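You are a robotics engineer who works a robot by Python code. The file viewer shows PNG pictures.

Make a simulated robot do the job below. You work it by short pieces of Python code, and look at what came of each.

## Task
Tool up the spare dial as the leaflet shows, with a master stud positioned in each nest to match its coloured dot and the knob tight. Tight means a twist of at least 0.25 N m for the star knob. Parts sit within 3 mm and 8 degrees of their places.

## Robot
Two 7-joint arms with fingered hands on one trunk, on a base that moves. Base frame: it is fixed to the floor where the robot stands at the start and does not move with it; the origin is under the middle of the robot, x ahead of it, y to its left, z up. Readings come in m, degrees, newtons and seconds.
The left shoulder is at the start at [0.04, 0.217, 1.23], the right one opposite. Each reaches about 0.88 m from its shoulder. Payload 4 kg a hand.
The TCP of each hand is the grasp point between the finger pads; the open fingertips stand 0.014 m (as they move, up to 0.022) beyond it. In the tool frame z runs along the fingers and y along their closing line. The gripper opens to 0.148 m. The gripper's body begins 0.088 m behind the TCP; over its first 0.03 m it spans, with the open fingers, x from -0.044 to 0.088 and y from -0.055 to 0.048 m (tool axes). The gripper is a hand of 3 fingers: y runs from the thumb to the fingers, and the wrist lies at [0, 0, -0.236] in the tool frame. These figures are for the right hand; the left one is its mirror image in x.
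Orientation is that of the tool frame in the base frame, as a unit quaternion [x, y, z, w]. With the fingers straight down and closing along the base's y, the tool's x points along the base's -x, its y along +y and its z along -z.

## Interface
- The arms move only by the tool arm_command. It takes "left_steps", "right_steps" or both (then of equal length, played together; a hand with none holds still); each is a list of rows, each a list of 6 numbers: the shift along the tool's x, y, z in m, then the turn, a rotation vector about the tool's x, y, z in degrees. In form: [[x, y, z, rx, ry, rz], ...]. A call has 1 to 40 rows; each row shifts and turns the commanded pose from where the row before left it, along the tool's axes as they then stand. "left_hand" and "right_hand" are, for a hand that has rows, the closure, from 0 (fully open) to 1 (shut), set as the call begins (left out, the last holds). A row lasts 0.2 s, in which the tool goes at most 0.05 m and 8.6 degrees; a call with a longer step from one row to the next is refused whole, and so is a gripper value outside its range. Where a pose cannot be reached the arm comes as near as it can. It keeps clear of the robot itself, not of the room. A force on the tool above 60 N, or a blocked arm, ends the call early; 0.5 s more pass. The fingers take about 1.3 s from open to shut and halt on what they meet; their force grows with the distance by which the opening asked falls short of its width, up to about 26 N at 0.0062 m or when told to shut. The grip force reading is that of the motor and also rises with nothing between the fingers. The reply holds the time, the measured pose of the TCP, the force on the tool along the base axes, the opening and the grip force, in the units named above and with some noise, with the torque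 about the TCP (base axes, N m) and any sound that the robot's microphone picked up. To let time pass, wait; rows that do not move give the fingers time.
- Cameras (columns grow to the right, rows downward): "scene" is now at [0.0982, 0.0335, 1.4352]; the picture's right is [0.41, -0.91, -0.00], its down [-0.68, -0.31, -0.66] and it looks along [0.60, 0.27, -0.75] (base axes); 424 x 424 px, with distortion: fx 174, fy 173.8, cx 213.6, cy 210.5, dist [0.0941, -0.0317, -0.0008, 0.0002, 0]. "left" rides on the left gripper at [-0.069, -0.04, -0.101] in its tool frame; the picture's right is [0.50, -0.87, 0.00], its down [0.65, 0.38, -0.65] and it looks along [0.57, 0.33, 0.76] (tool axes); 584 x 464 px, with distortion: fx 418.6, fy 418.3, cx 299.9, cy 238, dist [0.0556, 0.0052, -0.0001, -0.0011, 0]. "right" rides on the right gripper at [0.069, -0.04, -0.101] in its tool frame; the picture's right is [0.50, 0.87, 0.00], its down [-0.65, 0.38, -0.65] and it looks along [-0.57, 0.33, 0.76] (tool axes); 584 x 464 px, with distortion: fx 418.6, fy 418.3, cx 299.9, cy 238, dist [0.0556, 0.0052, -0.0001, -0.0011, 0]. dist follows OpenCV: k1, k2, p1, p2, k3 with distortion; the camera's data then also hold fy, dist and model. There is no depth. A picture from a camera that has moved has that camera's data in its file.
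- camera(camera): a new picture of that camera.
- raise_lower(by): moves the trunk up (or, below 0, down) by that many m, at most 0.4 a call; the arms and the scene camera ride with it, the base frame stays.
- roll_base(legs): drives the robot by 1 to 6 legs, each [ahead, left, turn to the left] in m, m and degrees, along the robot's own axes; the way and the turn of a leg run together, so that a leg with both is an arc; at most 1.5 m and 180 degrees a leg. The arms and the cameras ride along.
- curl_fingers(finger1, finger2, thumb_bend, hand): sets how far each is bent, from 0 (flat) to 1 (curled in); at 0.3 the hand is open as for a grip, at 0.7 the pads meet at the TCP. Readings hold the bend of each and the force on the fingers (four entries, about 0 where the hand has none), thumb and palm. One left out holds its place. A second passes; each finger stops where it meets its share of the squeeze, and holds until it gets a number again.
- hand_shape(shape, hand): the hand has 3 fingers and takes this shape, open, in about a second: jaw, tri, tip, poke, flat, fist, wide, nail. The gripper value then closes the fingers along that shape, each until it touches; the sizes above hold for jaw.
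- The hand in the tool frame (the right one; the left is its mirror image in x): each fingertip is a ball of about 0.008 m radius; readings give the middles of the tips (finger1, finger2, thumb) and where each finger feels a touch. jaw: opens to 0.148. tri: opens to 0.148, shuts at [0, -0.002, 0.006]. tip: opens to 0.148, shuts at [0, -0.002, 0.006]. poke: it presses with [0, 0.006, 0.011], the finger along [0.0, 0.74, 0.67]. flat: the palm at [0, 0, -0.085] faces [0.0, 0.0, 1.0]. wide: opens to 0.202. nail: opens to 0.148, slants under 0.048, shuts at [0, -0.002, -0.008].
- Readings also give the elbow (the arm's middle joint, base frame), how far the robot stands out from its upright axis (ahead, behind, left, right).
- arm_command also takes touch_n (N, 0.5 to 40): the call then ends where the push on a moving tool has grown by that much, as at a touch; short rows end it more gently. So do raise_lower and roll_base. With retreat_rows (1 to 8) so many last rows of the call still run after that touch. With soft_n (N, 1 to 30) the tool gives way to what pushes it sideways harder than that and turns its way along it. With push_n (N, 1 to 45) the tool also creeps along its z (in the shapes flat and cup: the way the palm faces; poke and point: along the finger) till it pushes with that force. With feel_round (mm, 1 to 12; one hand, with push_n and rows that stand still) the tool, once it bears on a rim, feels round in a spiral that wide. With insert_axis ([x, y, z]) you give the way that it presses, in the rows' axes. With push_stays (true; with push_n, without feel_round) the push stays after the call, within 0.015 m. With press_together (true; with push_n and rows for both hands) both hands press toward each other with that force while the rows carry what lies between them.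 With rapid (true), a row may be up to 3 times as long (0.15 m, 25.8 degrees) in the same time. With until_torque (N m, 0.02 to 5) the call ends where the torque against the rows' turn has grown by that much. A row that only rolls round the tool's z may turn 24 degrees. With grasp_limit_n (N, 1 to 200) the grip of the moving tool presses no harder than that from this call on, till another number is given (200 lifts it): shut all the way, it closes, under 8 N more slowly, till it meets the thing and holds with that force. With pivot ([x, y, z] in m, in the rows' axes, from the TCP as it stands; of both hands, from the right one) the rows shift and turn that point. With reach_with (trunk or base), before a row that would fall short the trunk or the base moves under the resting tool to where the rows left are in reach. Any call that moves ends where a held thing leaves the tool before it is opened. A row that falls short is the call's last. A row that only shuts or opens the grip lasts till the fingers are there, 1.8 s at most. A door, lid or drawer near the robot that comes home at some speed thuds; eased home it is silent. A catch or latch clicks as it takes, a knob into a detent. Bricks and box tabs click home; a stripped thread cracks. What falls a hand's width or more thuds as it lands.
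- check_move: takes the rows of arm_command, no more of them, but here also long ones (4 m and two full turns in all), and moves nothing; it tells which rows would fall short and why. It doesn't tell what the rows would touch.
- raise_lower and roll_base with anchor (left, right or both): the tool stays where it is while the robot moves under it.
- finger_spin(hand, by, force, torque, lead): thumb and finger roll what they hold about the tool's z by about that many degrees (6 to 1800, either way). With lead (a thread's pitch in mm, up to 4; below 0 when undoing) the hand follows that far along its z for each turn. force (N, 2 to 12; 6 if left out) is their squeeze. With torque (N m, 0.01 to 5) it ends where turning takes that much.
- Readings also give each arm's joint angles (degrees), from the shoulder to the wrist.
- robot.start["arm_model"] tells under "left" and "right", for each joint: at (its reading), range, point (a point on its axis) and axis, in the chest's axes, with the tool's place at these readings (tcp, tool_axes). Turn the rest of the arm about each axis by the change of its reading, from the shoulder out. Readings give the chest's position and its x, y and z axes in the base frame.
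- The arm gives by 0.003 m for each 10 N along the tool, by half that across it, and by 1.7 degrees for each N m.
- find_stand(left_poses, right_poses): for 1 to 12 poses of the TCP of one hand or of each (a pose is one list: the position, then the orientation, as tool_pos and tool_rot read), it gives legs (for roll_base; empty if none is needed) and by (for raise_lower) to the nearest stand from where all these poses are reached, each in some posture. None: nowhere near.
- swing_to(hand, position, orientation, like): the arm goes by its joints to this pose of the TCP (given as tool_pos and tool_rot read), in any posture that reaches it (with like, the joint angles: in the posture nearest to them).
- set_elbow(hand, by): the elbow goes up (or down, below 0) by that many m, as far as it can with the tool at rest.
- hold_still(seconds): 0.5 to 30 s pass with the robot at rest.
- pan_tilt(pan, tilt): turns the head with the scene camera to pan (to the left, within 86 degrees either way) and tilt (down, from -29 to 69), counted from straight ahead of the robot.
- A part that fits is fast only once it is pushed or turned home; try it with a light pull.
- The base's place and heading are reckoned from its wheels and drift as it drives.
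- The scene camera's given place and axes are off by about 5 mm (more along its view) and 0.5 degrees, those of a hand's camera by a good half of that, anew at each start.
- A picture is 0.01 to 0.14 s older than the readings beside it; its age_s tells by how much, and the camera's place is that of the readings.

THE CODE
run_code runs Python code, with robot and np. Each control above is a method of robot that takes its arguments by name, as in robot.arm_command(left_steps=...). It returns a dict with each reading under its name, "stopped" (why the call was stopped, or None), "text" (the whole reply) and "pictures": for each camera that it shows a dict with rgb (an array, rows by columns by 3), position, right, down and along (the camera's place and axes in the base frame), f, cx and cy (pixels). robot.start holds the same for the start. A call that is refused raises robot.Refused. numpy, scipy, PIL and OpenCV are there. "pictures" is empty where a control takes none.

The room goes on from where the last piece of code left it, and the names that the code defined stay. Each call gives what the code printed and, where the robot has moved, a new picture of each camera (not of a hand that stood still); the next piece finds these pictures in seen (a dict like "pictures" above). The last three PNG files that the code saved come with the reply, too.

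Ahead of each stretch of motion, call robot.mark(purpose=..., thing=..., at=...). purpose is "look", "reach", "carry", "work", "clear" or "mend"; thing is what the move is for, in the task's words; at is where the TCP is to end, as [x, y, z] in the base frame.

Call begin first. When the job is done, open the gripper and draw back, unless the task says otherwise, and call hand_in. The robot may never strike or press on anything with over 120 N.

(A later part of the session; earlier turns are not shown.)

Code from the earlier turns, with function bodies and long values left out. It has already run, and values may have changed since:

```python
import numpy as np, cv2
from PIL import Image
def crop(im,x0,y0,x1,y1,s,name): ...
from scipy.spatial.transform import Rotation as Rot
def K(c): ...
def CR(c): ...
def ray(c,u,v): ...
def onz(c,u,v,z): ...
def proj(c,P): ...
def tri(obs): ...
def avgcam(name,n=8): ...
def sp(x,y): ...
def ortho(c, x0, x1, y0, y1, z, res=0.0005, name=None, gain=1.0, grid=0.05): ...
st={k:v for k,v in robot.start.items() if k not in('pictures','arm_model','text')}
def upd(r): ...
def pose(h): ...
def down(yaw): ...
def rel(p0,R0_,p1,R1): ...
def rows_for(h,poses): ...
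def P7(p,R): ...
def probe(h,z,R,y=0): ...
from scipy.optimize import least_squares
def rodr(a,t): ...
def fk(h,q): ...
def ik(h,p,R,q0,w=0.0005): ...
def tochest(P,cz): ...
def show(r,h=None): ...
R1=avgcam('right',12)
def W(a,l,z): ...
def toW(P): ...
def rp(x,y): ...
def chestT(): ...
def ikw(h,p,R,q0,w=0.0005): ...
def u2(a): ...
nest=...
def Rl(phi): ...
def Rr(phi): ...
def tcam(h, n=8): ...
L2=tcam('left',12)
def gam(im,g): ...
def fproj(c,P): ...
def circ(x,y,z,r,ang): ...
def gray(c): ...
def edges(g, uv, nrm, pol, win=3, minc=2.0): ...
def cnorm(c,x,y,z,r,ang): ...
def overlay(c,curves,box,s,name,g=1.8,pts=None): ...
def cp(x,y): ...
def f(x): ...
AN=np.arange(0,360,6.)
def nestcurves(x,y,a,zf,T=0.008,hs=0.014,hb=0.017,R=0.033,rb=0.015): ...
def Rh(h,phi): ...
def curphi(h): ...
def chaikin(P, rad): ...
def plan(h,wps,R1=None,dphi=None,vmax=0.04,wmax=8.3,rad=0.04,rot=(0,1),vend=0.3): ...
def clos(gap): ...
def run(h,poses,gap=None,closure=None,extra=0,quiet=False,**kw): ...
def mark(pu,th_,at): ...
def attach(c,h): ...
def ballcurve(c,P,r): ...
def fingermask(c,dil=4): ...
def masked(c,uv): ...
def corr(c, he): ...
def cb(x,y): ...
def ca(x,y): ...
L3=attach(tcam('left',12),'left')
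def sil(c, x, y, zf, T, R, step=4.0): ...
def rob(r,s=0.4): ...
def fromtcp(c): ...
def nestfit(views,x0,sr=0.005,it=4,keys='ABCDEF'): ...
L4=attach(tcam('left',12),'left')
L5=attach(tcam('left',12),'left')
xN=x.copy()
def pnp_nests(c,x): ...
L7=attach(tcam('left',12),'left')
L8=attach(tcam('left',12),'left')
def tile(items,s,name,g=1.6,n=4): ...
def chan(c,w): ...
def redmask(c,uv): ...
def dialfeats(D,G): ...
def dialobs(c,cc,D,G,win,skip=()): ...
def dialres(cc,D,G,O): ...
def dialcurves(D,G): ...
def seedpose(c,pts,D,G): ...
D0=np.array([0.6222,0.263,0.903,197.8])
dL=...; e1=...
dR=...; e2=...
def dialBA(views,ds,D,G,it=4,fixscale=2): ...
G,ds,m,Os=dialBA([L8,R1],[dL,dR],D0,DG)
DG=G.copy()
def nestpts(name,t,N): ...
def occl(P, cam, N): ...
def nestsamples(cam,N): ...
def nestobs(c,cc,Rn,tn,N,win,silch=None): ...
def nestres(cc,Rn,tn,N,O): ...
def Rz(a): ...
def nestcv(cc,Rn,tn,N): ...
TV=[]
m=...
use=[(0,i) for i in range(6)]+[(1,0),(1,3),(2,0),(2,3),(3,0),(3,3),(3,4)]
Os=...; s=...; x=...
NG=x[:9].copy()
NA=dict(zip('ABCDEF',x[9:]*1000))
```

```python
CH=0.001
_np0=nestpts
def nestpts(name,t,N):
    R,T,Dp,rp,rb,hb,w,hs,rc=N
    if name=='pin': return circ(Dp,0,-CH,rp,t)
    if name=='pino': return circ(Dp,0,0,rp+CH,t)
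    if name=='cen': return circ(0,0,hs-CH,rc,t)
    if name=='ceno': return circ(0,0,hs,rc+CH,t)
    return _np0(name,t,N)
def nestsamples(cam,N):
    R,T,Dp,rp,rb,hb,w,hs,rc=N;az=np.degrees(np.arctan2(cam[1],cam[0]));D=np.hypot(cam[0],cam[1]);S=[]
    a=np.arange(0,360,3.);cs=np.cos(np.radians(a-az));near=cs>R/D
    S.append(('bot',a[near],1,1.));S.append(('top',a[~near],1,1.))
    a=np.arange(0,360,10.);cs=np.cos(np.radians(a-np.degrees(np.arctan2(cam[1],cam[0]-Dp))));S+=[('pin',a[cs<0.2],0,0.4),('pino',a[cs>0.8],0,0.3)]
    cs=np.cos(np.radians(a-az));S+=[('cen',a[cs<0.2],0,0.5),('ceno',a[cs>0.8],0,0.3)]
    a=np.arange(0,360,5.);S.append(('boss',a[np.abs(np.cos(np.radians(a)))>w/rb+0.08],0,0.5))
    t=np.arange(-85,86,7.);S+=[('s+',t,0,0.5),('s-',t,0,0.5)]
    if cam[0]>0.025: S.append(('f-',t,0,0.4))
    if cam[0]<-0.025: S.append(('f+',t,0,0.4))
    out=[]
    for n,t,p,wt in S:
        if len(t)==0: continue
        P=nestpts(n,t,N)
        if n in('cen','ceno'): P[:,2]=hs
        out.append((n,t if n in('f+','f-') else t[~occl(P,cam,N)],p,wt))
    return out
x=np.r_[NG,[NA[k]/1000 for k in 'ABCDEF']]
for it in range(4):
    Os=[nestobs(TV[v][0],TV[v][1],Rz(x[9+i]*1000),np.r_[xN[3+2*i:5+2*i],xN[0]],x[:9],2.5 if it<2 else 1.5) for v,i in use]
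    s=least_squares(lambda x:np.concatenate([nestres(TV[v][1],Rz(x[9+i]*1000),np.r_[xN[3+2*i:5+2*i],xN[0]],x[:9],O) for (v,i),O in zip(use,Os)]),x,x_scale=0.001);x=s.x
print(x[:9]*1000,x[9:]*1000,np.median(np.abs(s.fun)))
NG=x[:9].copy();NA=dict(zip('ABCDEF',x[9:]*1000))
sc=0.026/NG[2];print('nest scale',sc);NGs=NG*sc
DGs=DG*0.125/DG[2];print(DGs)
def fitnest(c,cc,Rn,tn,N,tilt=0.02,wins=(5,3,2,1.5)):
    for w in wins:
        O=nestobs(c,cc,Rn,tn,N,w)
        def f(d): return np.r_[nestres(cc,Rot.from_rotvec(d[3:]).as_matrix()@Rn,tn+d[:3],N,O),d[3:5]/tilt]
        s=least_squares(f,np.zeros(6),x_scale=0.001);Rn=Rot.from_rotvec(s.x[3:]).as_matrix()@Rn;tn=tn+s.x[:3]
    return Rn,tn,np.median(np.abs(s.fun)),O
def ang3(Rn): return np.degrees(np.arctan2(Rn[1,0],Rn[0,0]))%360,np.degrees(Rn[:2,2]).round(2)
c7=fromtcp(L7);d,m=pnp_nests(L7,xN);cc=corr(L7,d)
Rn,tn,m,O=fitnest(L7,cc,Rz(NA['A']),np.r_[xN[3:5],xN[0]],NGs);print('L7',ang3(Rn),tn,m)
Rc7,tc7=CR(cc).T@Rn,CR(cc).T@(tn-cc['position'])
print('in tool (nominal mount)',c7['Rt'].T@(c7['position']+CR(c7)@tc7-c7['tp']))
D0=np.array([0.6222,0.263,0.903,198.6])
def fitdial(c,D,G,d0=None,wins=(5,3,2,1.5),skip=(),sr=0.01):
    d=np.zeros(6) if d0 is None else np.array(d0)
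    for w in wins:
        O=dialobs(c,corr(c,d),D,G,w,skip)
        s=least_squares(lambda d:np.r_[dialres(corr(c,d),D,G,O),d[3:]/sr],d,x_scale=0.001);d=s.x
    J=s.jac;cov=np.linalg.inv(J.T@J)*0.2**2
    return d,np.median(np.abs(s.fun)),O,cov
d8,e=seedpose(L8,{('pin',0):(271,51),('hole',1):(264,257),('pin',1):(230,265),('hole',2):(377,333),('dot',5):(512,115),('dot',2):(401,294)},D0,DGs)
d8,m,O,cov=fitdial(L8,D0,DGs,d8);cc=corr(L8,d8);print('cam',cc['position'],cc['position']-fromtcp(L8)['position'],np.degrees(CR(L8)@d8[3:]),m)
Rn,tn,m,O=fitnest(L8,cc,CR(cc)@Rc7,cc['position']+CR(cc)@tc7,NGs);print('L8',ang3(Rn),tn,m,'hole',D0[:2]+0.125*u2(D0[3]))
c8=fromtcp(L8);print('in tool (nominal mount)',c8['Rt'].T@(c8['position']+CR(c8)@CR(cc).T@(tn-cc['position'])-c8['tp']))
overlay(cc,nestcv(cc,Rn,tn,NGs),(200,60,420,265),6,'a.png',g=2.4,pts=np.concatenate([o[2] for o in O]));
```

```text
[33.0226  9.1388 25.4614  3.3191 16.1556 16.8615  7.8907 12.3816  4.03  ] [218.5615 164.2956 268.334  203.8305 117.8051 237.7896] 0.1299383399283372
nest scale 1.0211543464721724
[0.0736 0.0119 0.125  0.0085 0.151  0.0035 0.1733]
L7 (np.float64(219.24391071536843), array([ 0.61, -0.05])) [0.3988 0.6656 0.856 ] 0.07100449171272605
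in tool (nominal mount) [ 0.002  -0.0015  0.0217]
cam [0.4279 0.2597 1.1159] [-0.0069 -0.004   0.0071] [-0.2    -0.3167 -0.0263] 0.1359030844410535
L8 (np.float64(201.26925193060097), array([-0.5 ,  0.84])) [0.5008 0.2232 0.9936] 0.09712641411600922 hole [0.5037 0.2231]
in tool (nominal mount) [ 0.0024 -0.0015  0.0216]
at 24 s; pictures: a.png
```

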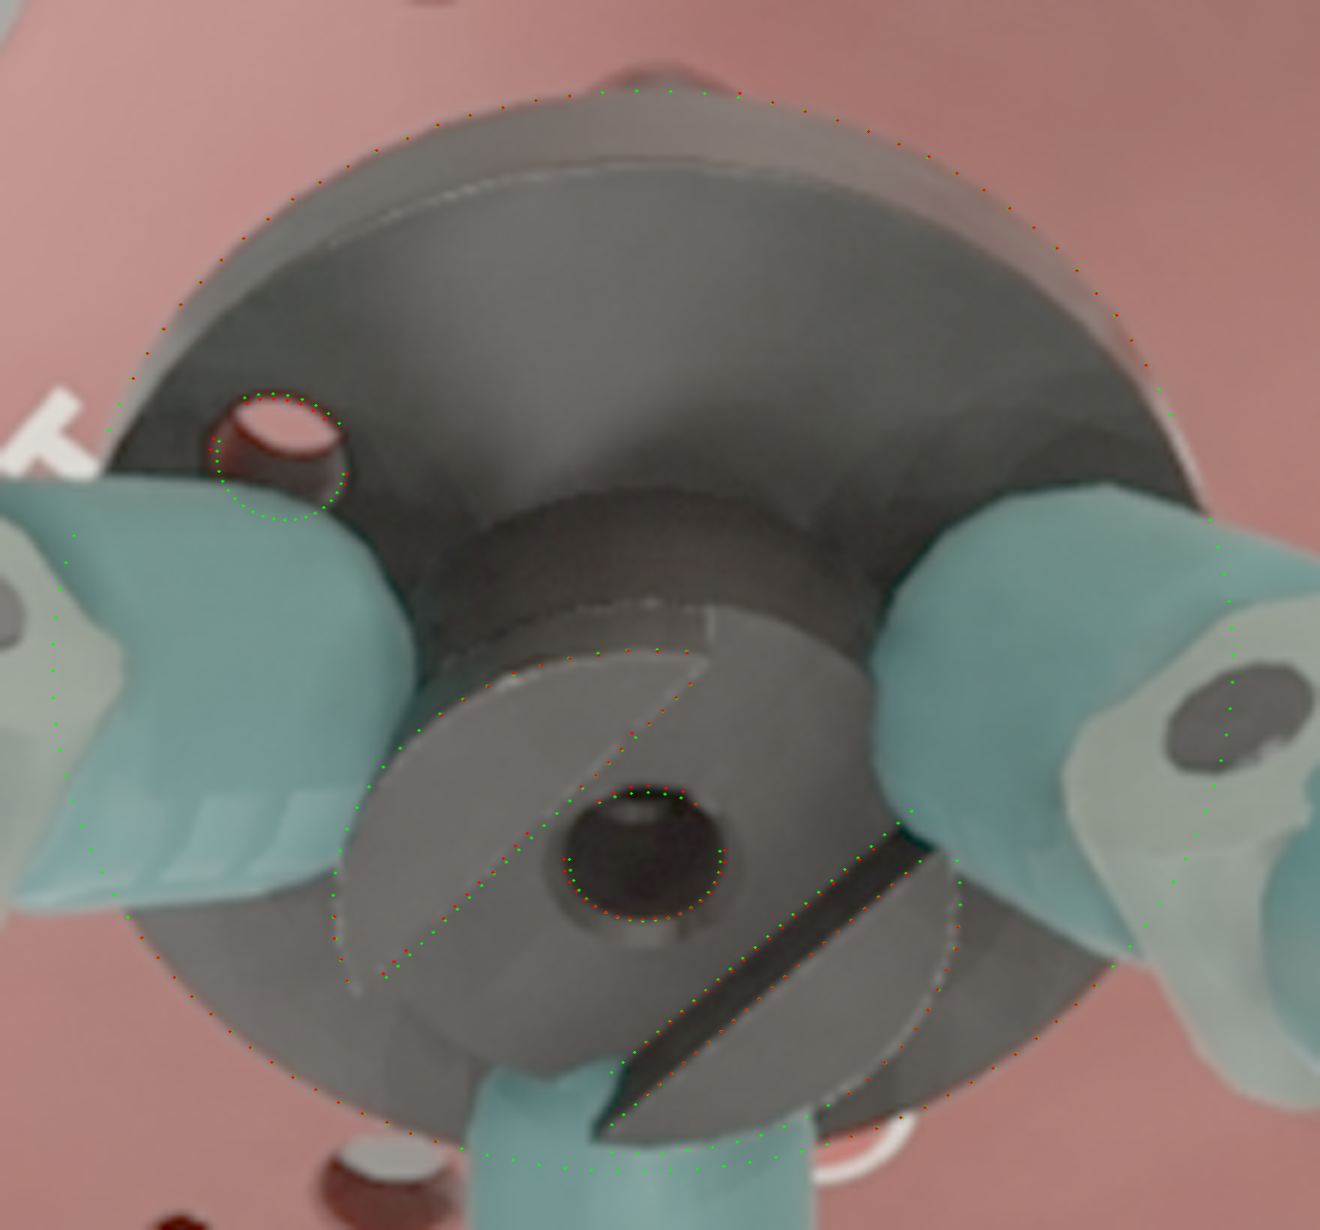

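```python
NGs=NG.copy();DGs=DG*0.1226/DG[2];D0=np.array([0.6235,0.2635,0.904,198.6])
MO={'left':np.array([-0.0033,0.001,-0.0042]),'right':np.zeros(3)}
def camest(c):
    # best guess of the camera from the readings: mean of given place and TCP-derived place, plus mount shift
    d=fromtcp(c);d['position']=(d['position']+np.asarray(c['position']))/2+d['Rt']@MO[c['h']];return d
def look(h,n=10): return attach(tcam(h,n),h)
def Hs(k): return D0[:2]+DGs[2]*u2(D0[3]+60*(k-1))
def Ps(k): return D0[:2]+DGs[4]*u2(D0[3]+60*(k-1))
def seeddial(c,ce):
    # coarse search over the camera's place for the best edge support
    best=None
    for dx in (-0.003,0,0.003):
        for dy in (-0.003,0,0.003):
            d0=np.r_[dx,dy,0,0,0,0]
            try: d,m,O,cov=fitdial(ce,D0,DGs,d0,wins=(6,3,1.5),sr=0.004)
            except Exception as ex: continue
            r=dialres(corr(ce,d),D0,DGs,O);score=(np.abs(r)<0.3).sum()
            if best is None or score>best[0]: best=(score,d,m,O,cov)
    return best
def measure_nest(c,k,Rc,tc,pic=True):
    gray(c);chan(c,(1,0,0));chan(c,(0,0.5,0.5));fingermask(c)
    ce=camest(c);score,d,m,O,cov=seeddial(c,ce);cc=corr(ce,d)
    Rn,tn,m2,O2=fitnest(c,cc,CR(cc)@Rc,cc['position']+CR(cc)@tc,NGs,tilt=0.005)
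    sp_=tn+Rn@np.array([0,0,-0.015]);a,tl=ang3(Rn);da=(D0[3]+60*(k-1)-a+180)%360-180
    print('dial fit n',score,'med %.2f'%m,'cam shift mm',((cc['position']-ce['position'])*1000).round(1),'rot',np.degrees(CR(ce)@d[3:]).round(2),'sd mm',(np.sqrt(np.diag(cov)[:3])*1000).round(2),sorted(set(dialfeats(D0,DGs)[o[0]][:2] for o in O)))
    print('nest med %.2f'%m2,'tilt',tl,'need mm',((Hs(k)-sp_[:2])*1000).round(2),'deg %.2f'%da,'flange over dial mm %.1f'%((tn[2]-NGs[1]-D0[2])*1000))
    if pic: overlay(cc,dialcurves(D0,DGs)+nestcv(cc,Rn,tn,NGs),(0,0,584,464),2.4,'a.png',g=1.8,pts=np.concatenate([o[2] for o in O+O2]))
    return dict(dxy=Hs(k)-sp_[:2],da=da,h=tn[2]-NGs[1]-D0[2],Rc=CR(cc).T@Rn,tc=CR(cc).T@(tn-cc['position']),cc=cc,Rn=Rn,tn=tn)
Rc8,tc8=CR(cc).T@Rn,CR(cc).T@(tn-cc['position'])/sc
M=measure_nest(L8,1,Rc8,tc8,pic=False)
def nudge(h,dxyz,da=0,**kw):
    p,R=pose(h);return plan(h,[p+np.array(dxyz)],Rot.from_euler('z',da,degrees=True)*R,**kw)
r=run('left',nudge('left',[*M['dxy'],0.021-M['h']],M['da'],vmax=0.02),extra=2)
L9=look('left');M=measure_nest(L9,1,M['Rc'],M['tc'])
```

```text
dial fit n 206 med 0.15 cam shift mm [ 1.8 -2.8  1.7] rot [-0.14 -0.26  0.02] sd mm [0.15 0.12 0.06] [('dot', 1), ('dot', 2), ('dot', 3), ('dot', 5), ('hole', 0), ('hole', 1), ('hole', 2), ('hole', 5), ('pin', 0), ('pin', 1), ('pin', 2), ('rim', 0)]
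nest med 0.09 tilt [-0.45  0.8 ] need mm [2.85 0.31] deg -2.70 flange over dial mm 80.2
t 25.9 stopped None
left p [0.5083 0.2264 0.948 ] yaw/tilt [179.5   0.1  -0.1] F [-0.4, -0.6, -2.6] M [0.0, -0.02, 0.01] gap 0.0301 gf 14.7 ff [13.0, 10.9, 0.0, 0.0, 13.1, 0.1] q [83.3, 13.2, -91.9, 123.0, -133.2, 110.4, 145.7]
  + left_mean force : [-0.1, 0.17, -3.95]
  + left_touch : [[-0.015, 0.0095, 0.0039], [0.0118, 0.0061, 0.0052], [-0.001, -0.0169, 0.0045]]
  + right_mean force : [-0.42, 0.23, -0.16]
  + left joints allow a turn about the tool's z of : [340.0, -50.0]
dial fit n 162 med 0.15 cam shift mm [ 1.1 -2.6  1.6] rot [-0.22 -0.24  0.05] sd mm [0.12 0.07 0.06] [('dot', 0), ('dot', 1), ('dot', 2), ('dot', 5), ('hole', 1), ('hole', 2), ('pin', 1), ('pin', 2), ('rim', 0)]
nest med 0.10 tilt [0.65 0.21] need mm [0.93 0.61] deg -0.17 flange over dial mm 21.0
at 26 s; pictures: scene, left, a.png
```

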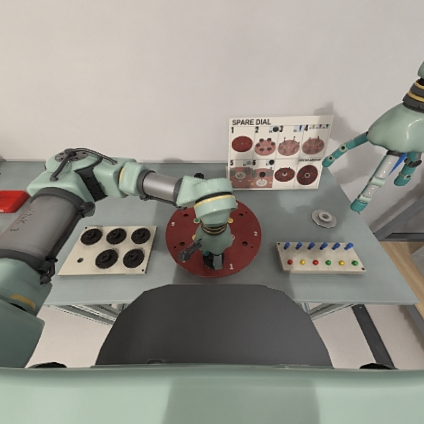

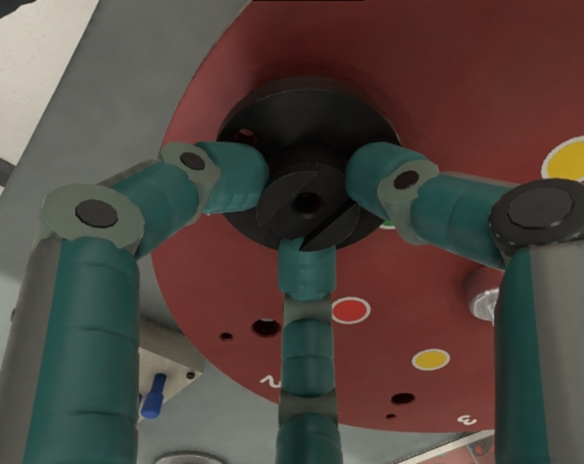

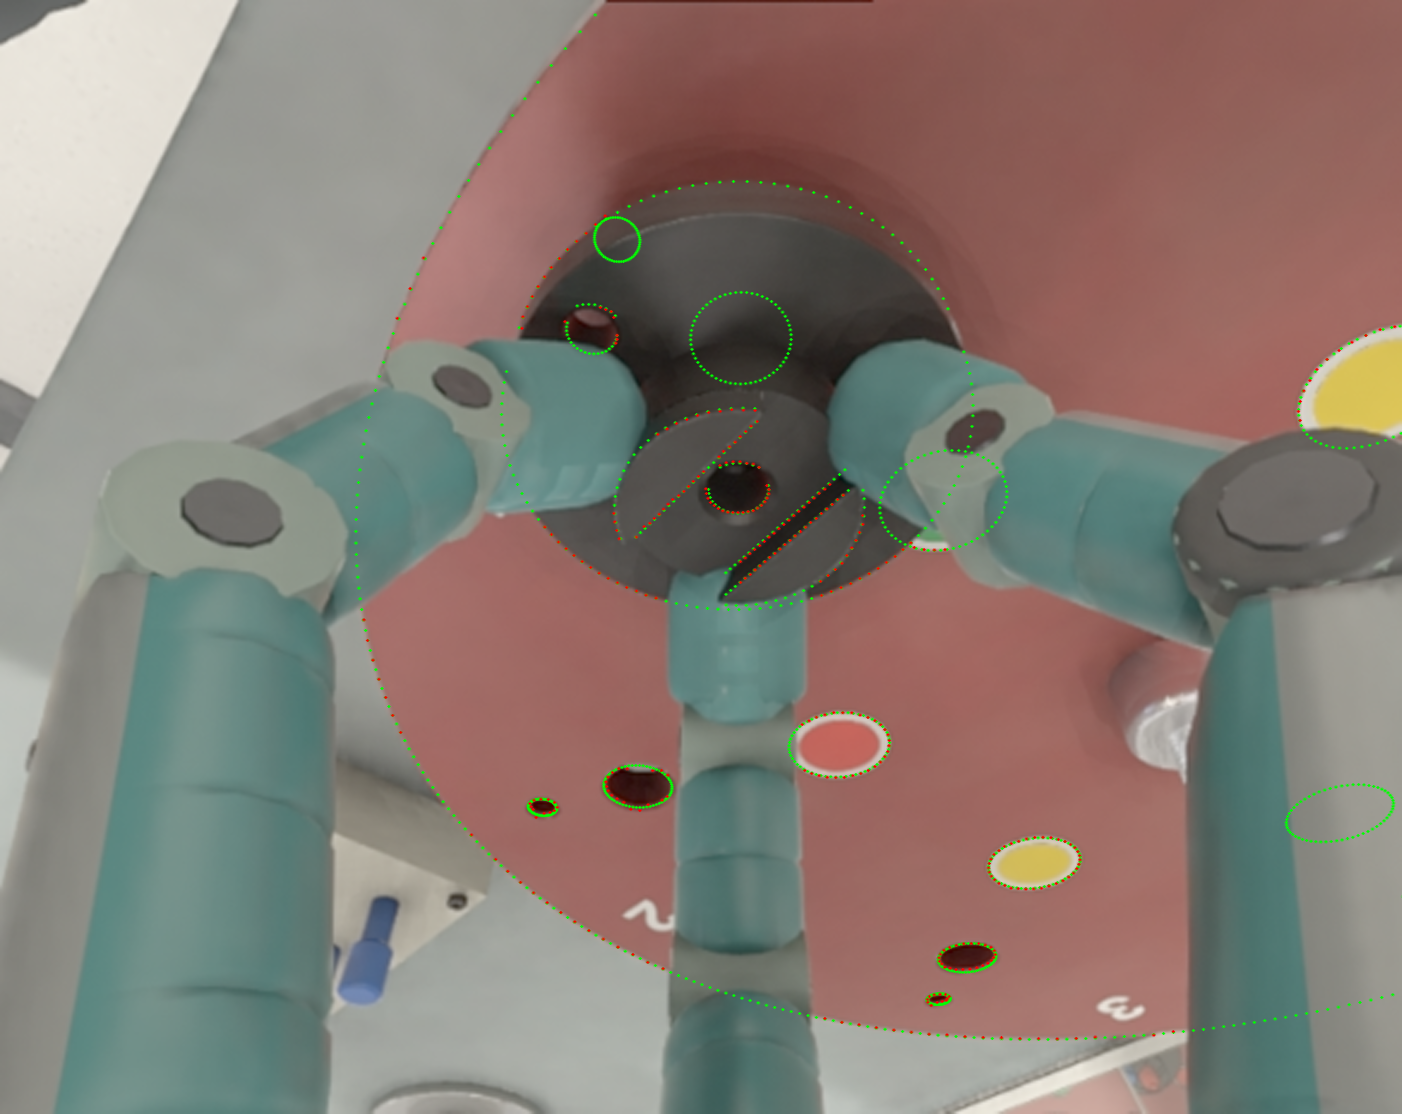

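```python
def descend(h,dxy,da,depth,step=0.003,touch=6.,first=2,**kw):
    p,R=pose(h);n=int(np.ceil(depth/step));poses=[]
    for i in range(n):
        w=min(1,(i+1)/first);poses.append((p+np.array([dxy[0]*w,dxy[1]*w,-depth*(i+1)/n]),Rot.from_euler('z',da*w,degrees=True)*R))
    return run(h,poses,touch_n=touch,**kw)
r=descend('left',[0.0008,0.0007],-0.17,0.025,step=0.0025,touch=7)
L10=look('left');M2=measure_nest(L10,1,M['Rc'],M['tc'])
```

```text
t 28.7 stopped stopped in row 10 (left hand): the force on the tool changed by as much as was asked; the commanded pose now lies on the row's line, as far along as the tool got
left p [0.5081 0.2273 0.9269] yaw/tilt [179.5   0.   -0.2] F [1.1, -2.8, -1.4] M [-0.02, -0.05, 0.01] gap 0.0305 gf 14.9 ff [13.8, 12.3, 0.0, 0.1, 12.0, 0.0] q [81.1, 13.7, -93.8, 122.4, -135.6, 108.7, 145.6]
  + left_touch : [[-0.0147, 0.0092, 0.0032], [0.0122, 0.0072, 0.0049], [-0.0012, -0.0171, 0.0041]]
  + left joints allow a turn about the tool's z of : [340.0, -50.0]
  + stopped in row 10 (left hand) : the force on the tool changed by as much as was asked; the commanded pose now lies on the row's line, as far along as the tool got
dial fit n 142 med 0.15 cam shift mm [ 2.  -2.1  1.2] rot [-0.16 -0.12  0.11] sd mm [0.09 0.07 0.1 ] [('dot', 0), ('dot', 1), ('dot', 2), ('hole', 1), ('hole', 2), ('pin', 1), ('pin', 2), ('rim', 0)]
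nest med 0.10 tilt [0.23 0.16] need mm [-0.24 -0.31] deg -0.53 flange over dial mm 0.2
at 29 s; pictures: scene, left, a.png
```

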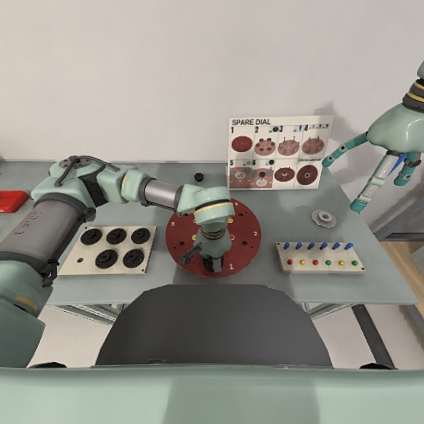

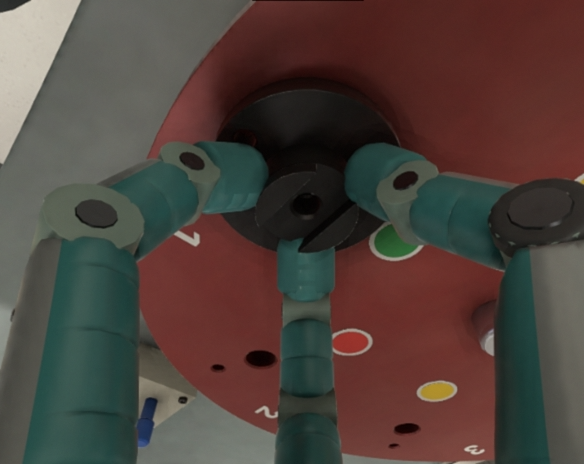

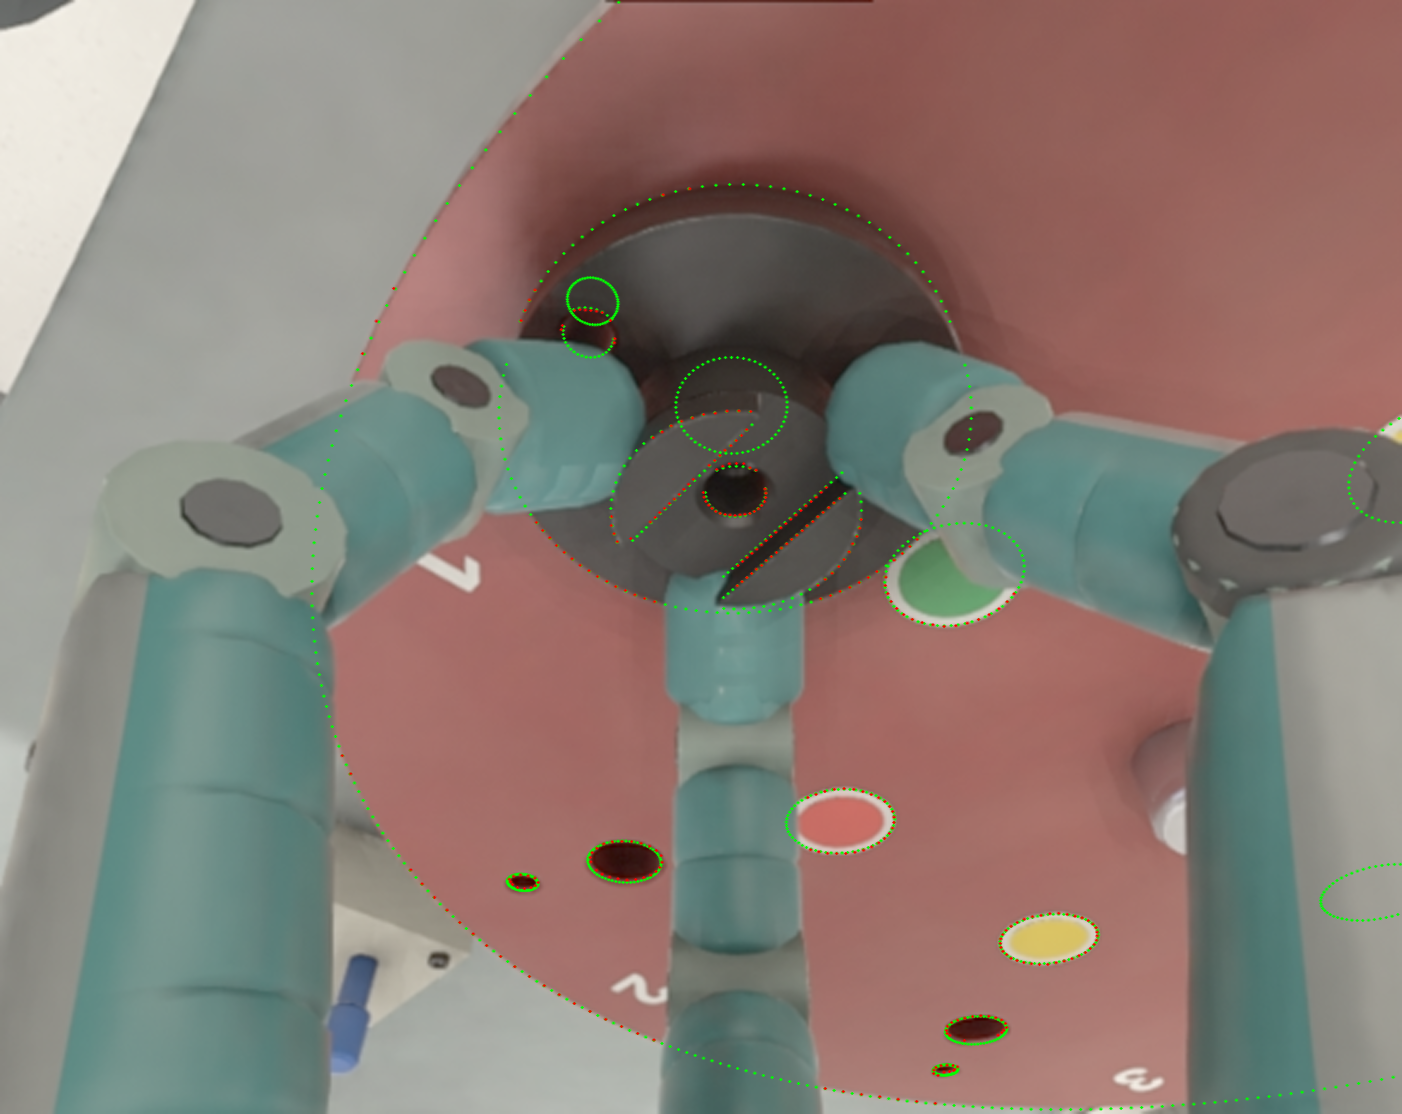

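```python
p,R=pose('left');R2=Rot.from_euler('z',-0.5,degrees=True)*R
r=run('left',[(p+[0.0002,-0.0005,-0.0003],R2)],extra=1)
def from_pose(h,p,R,fn):
    b=dict(st);st[h+'_tool_pos']=list(p);st[h+'_tool_rot']=list(R.as_quat())
    try: return fn()
    finally: st.update(b)
NP={k:xN[3+2*i:5+2*i]+np.array([-0.002,-0.004]) for i,k in enumerate('ABCDEF')}
PHI={'left':149.5}
def leave_to(h,target,phi,gap,up=0.04,first=(0.004,0.012),ztravel=None,thing='',nxt=None,rad=0.04,vmax=0.04):
    p,R=pose(h);mark('clear',thing,p+[0,0,up])
    poses=[(p,R)]+[(p+[0,0,z],R) for z in first]
    zt=p[2]+up if ztravel is None else ztravel
    cur=PHI[h]+((curphi(h)-PHI[h]+180)%360-180)
    path=from_pose(h,*poses[-1],lambda:plan(h,[[p[0],p[1],zt],[target[0],target[1],max(zt-0.005,target[2]+0.01)],target],Rh(h,phi),dphi=phi-cur,rad=rad,rot=(0.06,0.92),vmax=vmax))
    r=run(h,poses,gap=gap,quiet=True)
    if r['stopped']: show(r,h);return r
    mark('reach',nxt,target)
    rows=from_pose(h,*poses[-1],lambda:rows_for(h,path))+[[0.]*6]*2
    for i in range(0,len(rows),40):
        r=upd(robot.arm_command(**{h+'_steps':rows[i:i+40]}))
        if r['stopped']: break
    PHI[h]=phi;return show(r,h)
def leave_to(h,target,phi,gap,up=0.04,first=(0.004,0.012),ztravel=None,thing='',nxt=None,rad=0.04,vmax=0.04):
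    p,R=pose(h);mark('clear',thing,p)
    r=run(h,[(p,R)],gap=gap,quiet=True)
    if r['stopped']: show(r,h);return r
    p,R=pose(h);mark('reach',nxt,target)
    poses=[(p+[0,0,z],R) for z in first]
    zt=p[2]+up if ztravel is None else ztravel
    cur=PHI[h]+((curphi(h)-PHI[h]+180)%360-180)
    poses+=from_pose(h,*poses[-1],lambda:plan(h,[[p[0],p[1],zt],[target[0],target[1],max(zt-0.005,target[2]+0.01)],target],Rh(h,phi),dphi=phi-cur,rad=rad,rot=(0.06,0.92),vmax=vmax))
    PHI[h]=phi
    return run(h,poses,extra=2)
def measure_tray(c,k,pic=True):
    ce=camest(c);Rn,tn=Rz(NA[k]),np.r_[NP[k],0.8645]
    for w in (10,6,3):   # outline first
        O=[o for o in nestobs(c,ce,Rn,tn,NGs,w) if o[0] in('top','bot')]
        s=least_squares(lambda d:nestres(ce,Rn,tn+d,NGs,O),np.zeros(3),x_scale=0.001);tn=tn+s.x
    Rn,tn,m,O=fitnest(c,ce,Rn,tn,NGs,tilt=0.001,wins=(3,2,1.5))
    tc=CR(ce).T@(tn-ce['position']);f_=fromtcp(c);Rt=f_['Rt'];tl=Rt.T@CR(ce)@tc+np.array([-0.069,-0.04,-0.101])+MO['left']
    need=Rt@(tl-np.array([0,0,0.0162]))
    print('tray nest',k,'med %.2f'%m,'at',tn,ang3(Rn),'in tool',(tl*1000).round(1),'need',(need*1000).round(1))
    if pic: overlay(ce,nestcv(ce,Rn,tn,NGs),(150,20,460,300),3.5,'a.png',g=2,pts=np.concatenate([o[2] for o in O]))
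    return dict(need=need,a=ang3(Rn)[0],Rc=CR(ce).T@Rn,tc=tc+CR(ce).T@(-need))
r=leave_to('left',np.r_[NP['D'],0.905],159,0.048,up=0.045,thing='first nest',nxt='second nest')
Lc=look('left');T=measure_tray(Lc,'D')
```

```text
t 29.1 stopped None
left p [0.508  0.2273 0.9269] yaw/tilt [179.2   0.   -0.2] F [1.1, -2.0, -1.5] M [-0.06, -0.04, -0.02] gap 0.0304 gf 16.1 ff [12.9, 12.7, 0.0, 0.0, 12.0, 0.0] q [81.2, 13.7, -93.8, 122.5, -135.6, 108.6, 145.3]
  + left_touch : [[-0.0139, 0.0088, 0.0045], [0.012, 0.0077, 0.0054], [-0.0011, -0.0177, 0.0041]]
  + left joints allow a turn about the tool's z of : [340.0, -50.0]
t 35.8 stopped None
left p [0.4804 0.6882 0.9054] yaw/tilt [-171.4   -0.2    0.1] F [-0.5, 0.0, -0.2] M [-0.02, -0.01, 0.02] gap 0.0484 gf 0.0 ff [0.1, 0.1, 0.0, 0.0, 0.0, 0.0] q [83.2, 68.8, -96.6, 96.2, -121.6, 91.9, 81.2]
  + left_mean force : [-0.06, -0.23, 0.11]
  + right_mean force : [0.05, -0.22, 0.19]
  + left joints allow a turn about the tool's z of : [260.0, -90.0]
tray nest D med 0.10 at [0.4799 0.6899 0.8635] (np.float64(203.8618932017697), array([ 0.03, -0.01])) in tool [-0.1 -1.1 42.2] need [ -0.2   1.1 -26. ]
at 36 s; pictures: scene, left, a.png
```

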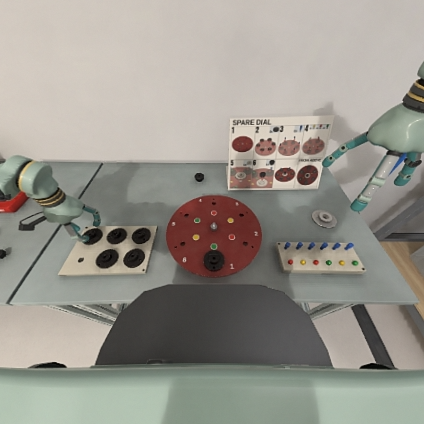

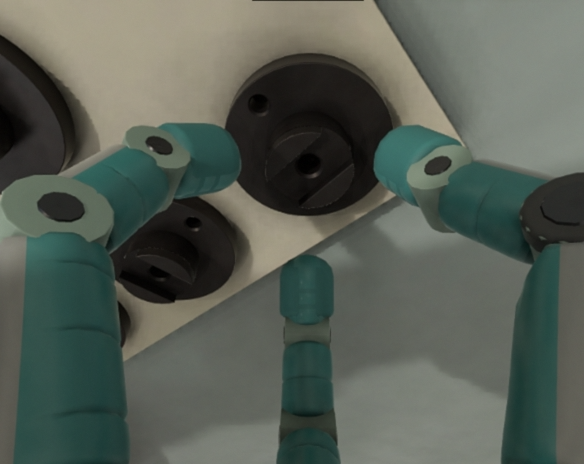

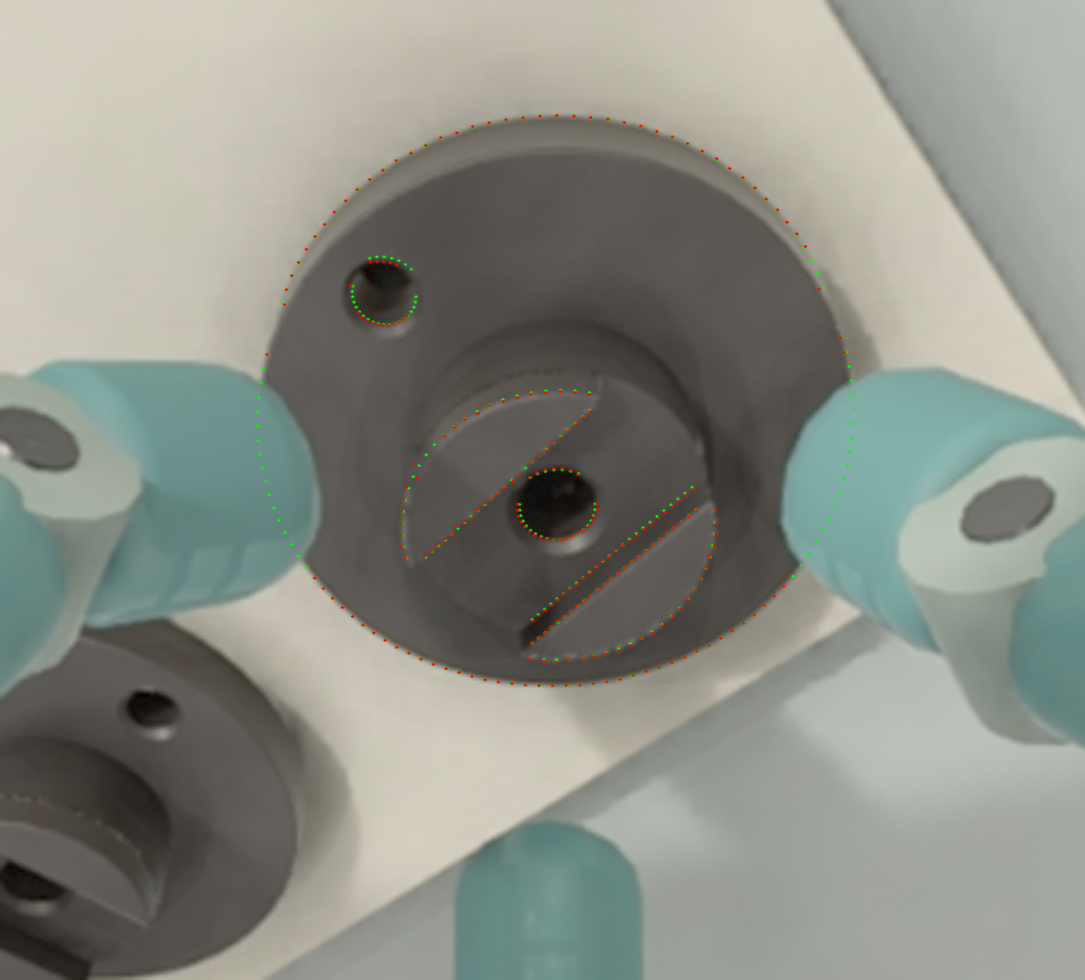

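```python
D0=np.array([0.6217,0.2665,0.9027,198.6])
def pick_nest(T,k,name,zt=0.985):
    h='left'
    r=run(h,nudge(h,T['need'],vmax=0.012),quiet=True)
    if r['stopped']: return show(r,h)
    r=show(robot.arm_command(left_steps=[[0]*6]*2,left_hand=1.0,grasp_limit_n=15),h)
    if not(0.026<r['left_finger_gap']<0.036): print('GRIP?');return r
    p,R=pose(h);dphi=(D0[3]+60*(k-1)-T['a']+180)%360-180;cur=PHI[h]+((curphi(h)-PHI[h]+180)%360-180);phi=cur+dphi
    tgt=np.r_[Hs(k),0.948];mark('carry',name+' to station %d'%k,[*Hs(k),0.927])
    poses=[(p+[0,0,z],R) for z in (0.004,0.011,0.02)]
    poses+=from_pose(h,*poses[-1],lambda:plan(h,[[p[0],p[1],zt],[tgt[0],tgt[1],zt],tgt],Rh(h,phi),dphi=dphi,rad=0.05,rot=(0.1,0.9)))
    PHI[h]=phi
    return run(h,poses,extra=2)
r=pick_nest(T,6,'second nest')
Lc=look('left');M=measure_nest(Lc,6,T['Rc'],T['tc'])
```

```text
t 38.5 stopped None
left p [0.4815 0.6915 0.8794] yaw/tilt [-171.4   -0.2    0.1] F [-0.3, 0.1, -1.0] M [0.02, 0.06, 0.03] gap 0.0278 gf 10.6 ff [9.3, 8.1, 0.1, 0.0, 8.8, 0.0] q [79.5, 67.8, -96.5, 94.2, -121.3, 87.9, 82.3]
  + left_mean force : [-0.04, -0.14, 0.42]
  + left_touch : [[-0.0149, 0.0083, 0.0054], [0.0118, 0.0073, 0.0049], [-0.0003, -0.016, 0.0054]]
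  + right_mean force : [0.09, -0.01, 0.09]
  + left joints allow a turn about the tool's z of : [260.0, -90.0]
t 43.2 stopped None
left p [0.531  0.349  0.9487] yaw/tilt [123.4   0.    0.2] F [0.1, -0.1, -3.6] M [-0.01, 0.02, 0.0] gap 0.0271 gf 15.2 ff [14.9, 13.6, 0.1, 0.1, 12.9, 0.0] q [89.2, 31.9, -97.6, 121.8, -126.0, 100.6, 74.5]
  + left_mean force : [0.12, 0.18, -3.27]
  + left_touch : [[-0.0142, 0.0102, 0.0057], [0.0131, 0.0089, 0.005], [0.0, -0.0152, 0.0041]]
  + right_mean force : [0.08, 0.0, -0.03]
  + left joints allow a turn about the tool's z of : [260.0, -130.0]
dial fit n 125 med 0.12 cam shift mm [-0.1  1.6  0.6] rot [-0.26  0.01  0.07] sd mm [0.13 0.08 0.07] [('dot', 0), ('dot', 1), ('dot', 4), ('dot', 5), ('hole', 1), ('pin', 1), ('rim', 0)]
nest med 0.12 tilt [0.3  0.95] need mm [ 1.01 -0.27] deg 0.13 flange over dial mm 21.0
at 43 s; pictures: scene, left, a.png
```

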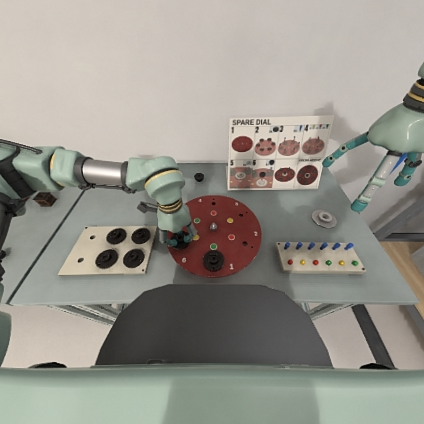

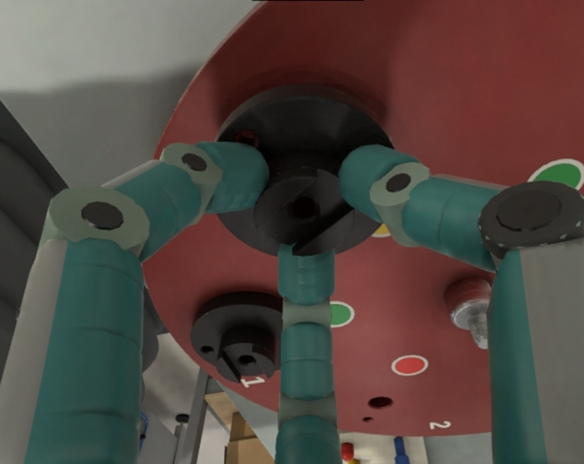

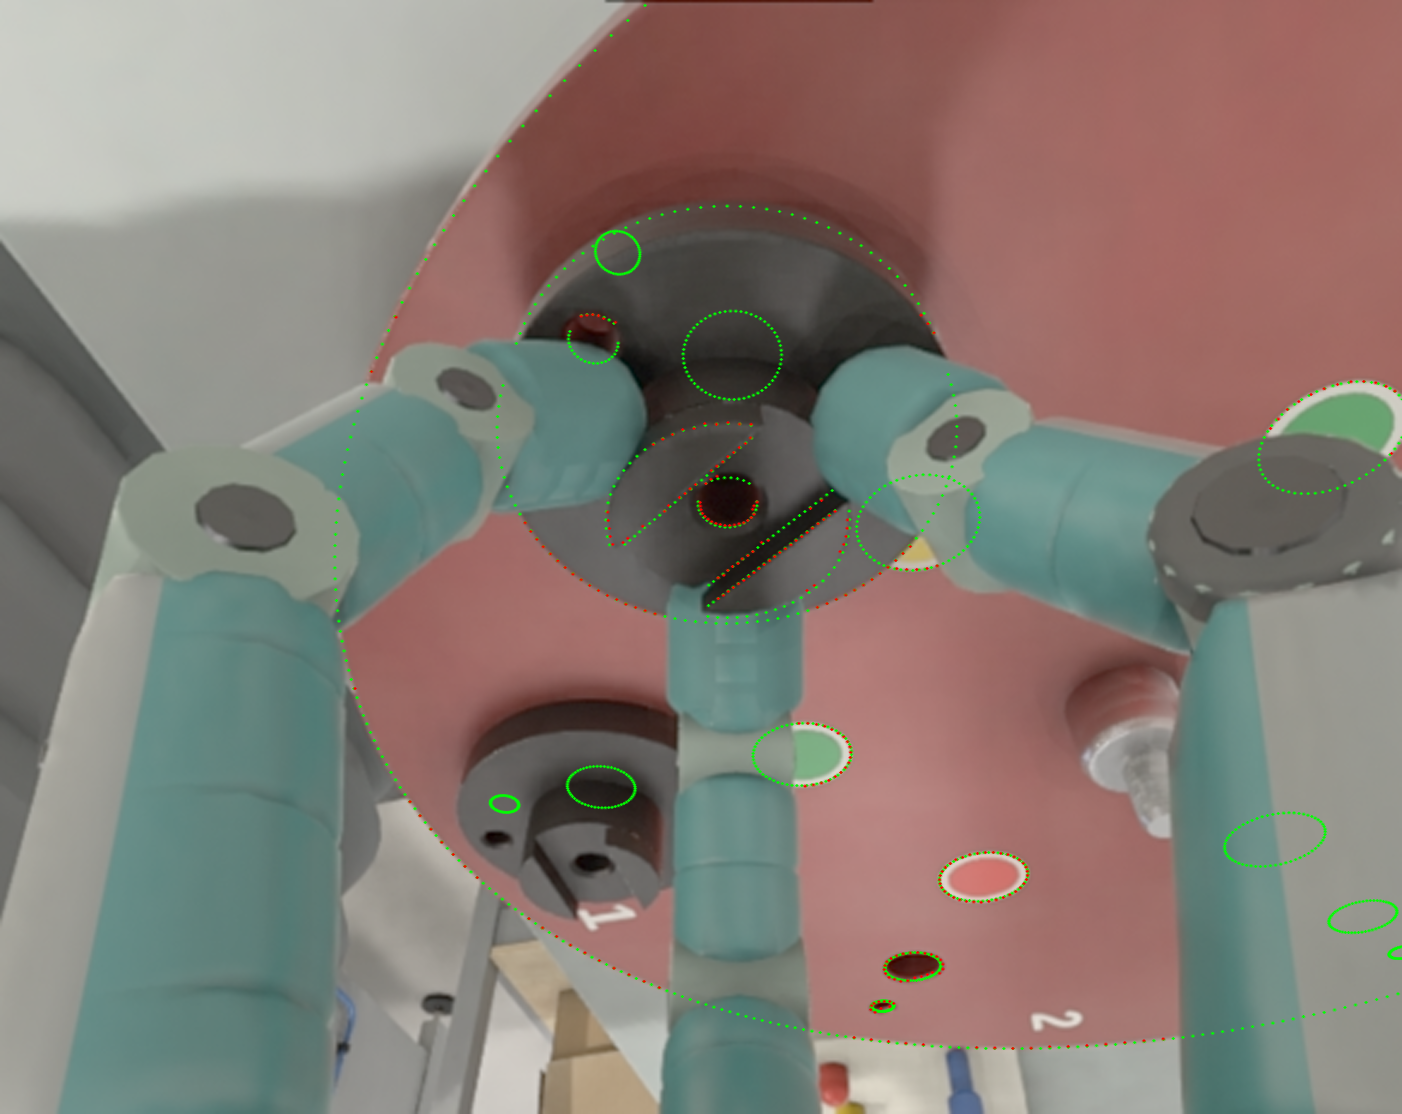

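```python
r=descend('left',M['dxy'],M['da'],M['h']+0.004,step=0.0028,touch=7)
Lc=look('left');M2=measure_nest(Lc,6,M['Rc'],M['tc'])
```

```text
t 45.4 stopped None
left p [0.5313 0.3471 0.927 ] yaw/tilt [123.4   0.    0.2] F [-0.1, 1.1, 2.8] M [0.01, 0.0, 0.02] gap 0.0271 gf 15.0 ff [17.0, 13.9, 0.0, 0.0, 12.7, 0.1] q [86.7, 31.3, -98.9, 120.9, -128.5, 99.0, 75.2]
  + left_touch : [[-0.0144, 0.0097, 0.0057], [0.0126, 0.0089, 0.0045], [-0.0001, -0.0154, 0.0048]]
  + left joints allow a turn about the tool's z of : [260.0, -130.0]
dial fit n 102 med 0.13 cam shift mm [0.2 0.8 1.2] rot [-0.07  0.05  0.12] sd mm [0.09 0.08 0.1 ] [('dot', 0), ('dot', 1), ('dot', 5), ('hole', 1), ('pin', 1), ('rim', 0)]
nest med 0.16 tilt [0.13 0.75] need mm [0.05 2.03] deg 0.72 flange over dial mm -1.4
at 45 s; pictures: scene, left, a.png
```

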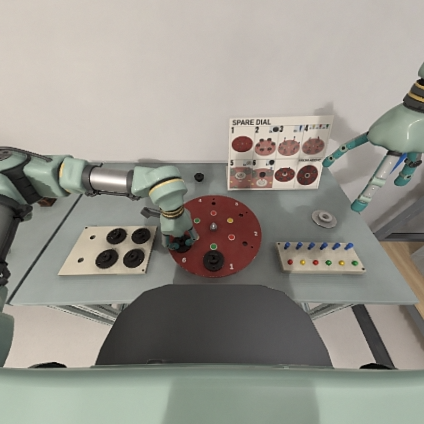

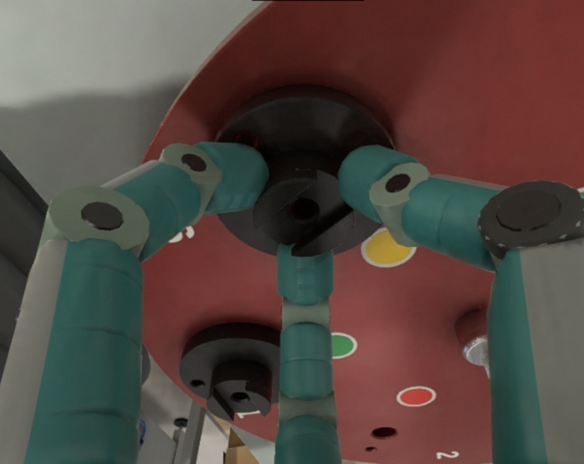

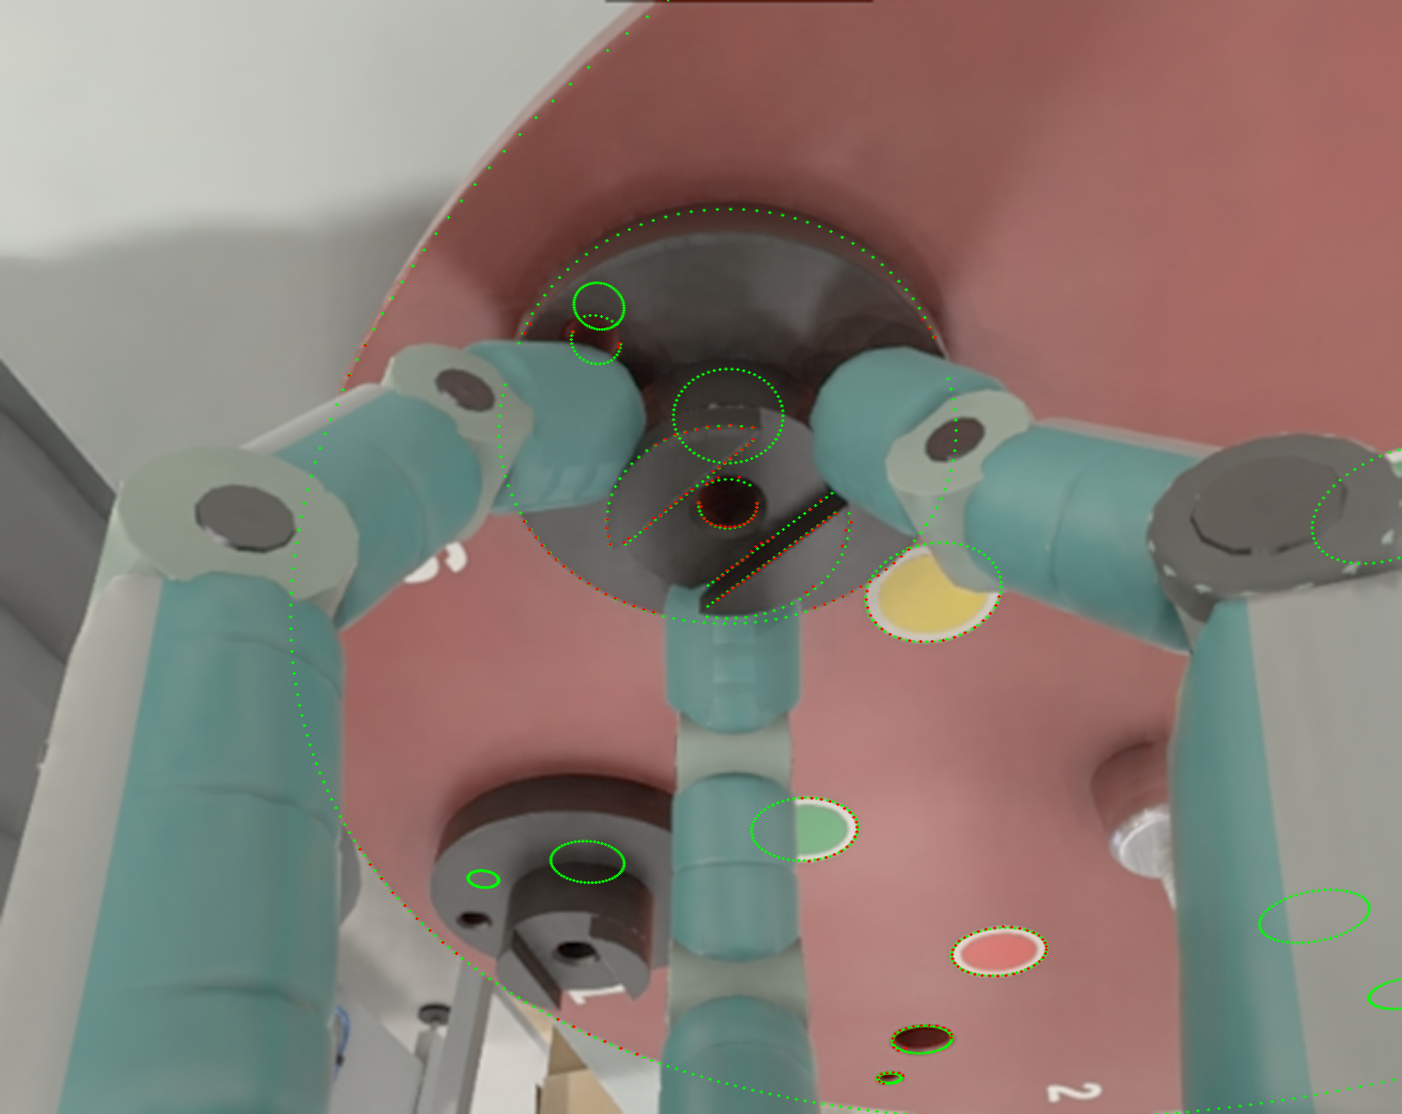

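```python
def seated_angle(c,cc,k,pic=None,box=(200,70,420,275),s_=6):
    a0=D0[3]+60*(k-1);tn=np.r_[Hs(k),D0[2]+NGs[1]];x=np.zeros(3)
    for w in (3,2,1.5):
        O=nestobs(c,cc,Rz(a0+x[0]*1000),tn+[x[1],x[2],0],NGs,w)
        s=least_squares(lambda x:np.r_[nestres(cc,Rz(a0+x[0]*1000),tn+[x[1],x[2],0],NGs,O),x[1:]/0.0005],x,x_scale=0.001);x=s.x
    per={}
    for nm in ('s+','s-','f-','f+','pin'):
        Oo=[o for o in O if o[0]==nm]
        if Oo:
            if nm=='pin': s2=least_squares(lambda y:nestres(cc,Rz(a0+y[0]*1000),tn+[x[1],x[2],0],NGs,Oo),[x[0]],x_scale=0.001)
            else: s2=least_squares(lambda y:nestres(cc,Rz(a0+y[0]*1000),tn+[x[1],x[2],0]+np.r_[u2(a0),0]*y[1],NGs,Oo),[x[0],0],x_scale=0.001)
            per[nm]=round(float(s2.x[0]*1000),2)
    print('station',k,'angle off %.2f'%(x[0]*1000),'shift mm',(x[1:]*1000).round(2),per,'med %.2f'%np.median(np.abs(s.fun)))
    if pic: overlay(cc,nestcv(cc,Rz(a0+x[0]*1000),tn+[x[1],x[2],0],NGs),box,s_,pic,g=2.4,pts=np.concatenate([o[2] for o in O]))
    return x[0]*1000
seated_angle(Lc,M2['cc'],6,'a.png')
seated_angle(Lc,M2['cc'],1,'b.png',(170,310,300,430),9)
```

```text
station 6 angle off -0.44 shift mm [-0.08 -0.59] {'s+': -1.01, 's-': -0.26, 'f-': 0.18, 'pin': -0.57} med 0.12
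station 1 angle off 2.15 shift mm [-0.1  -0.15] {'s+': 0.74, 's-': 2.81, 'f+': 0.19, 'pin': 2.2} med 0.17
at 45 s; pictures: a.png, b.png
```

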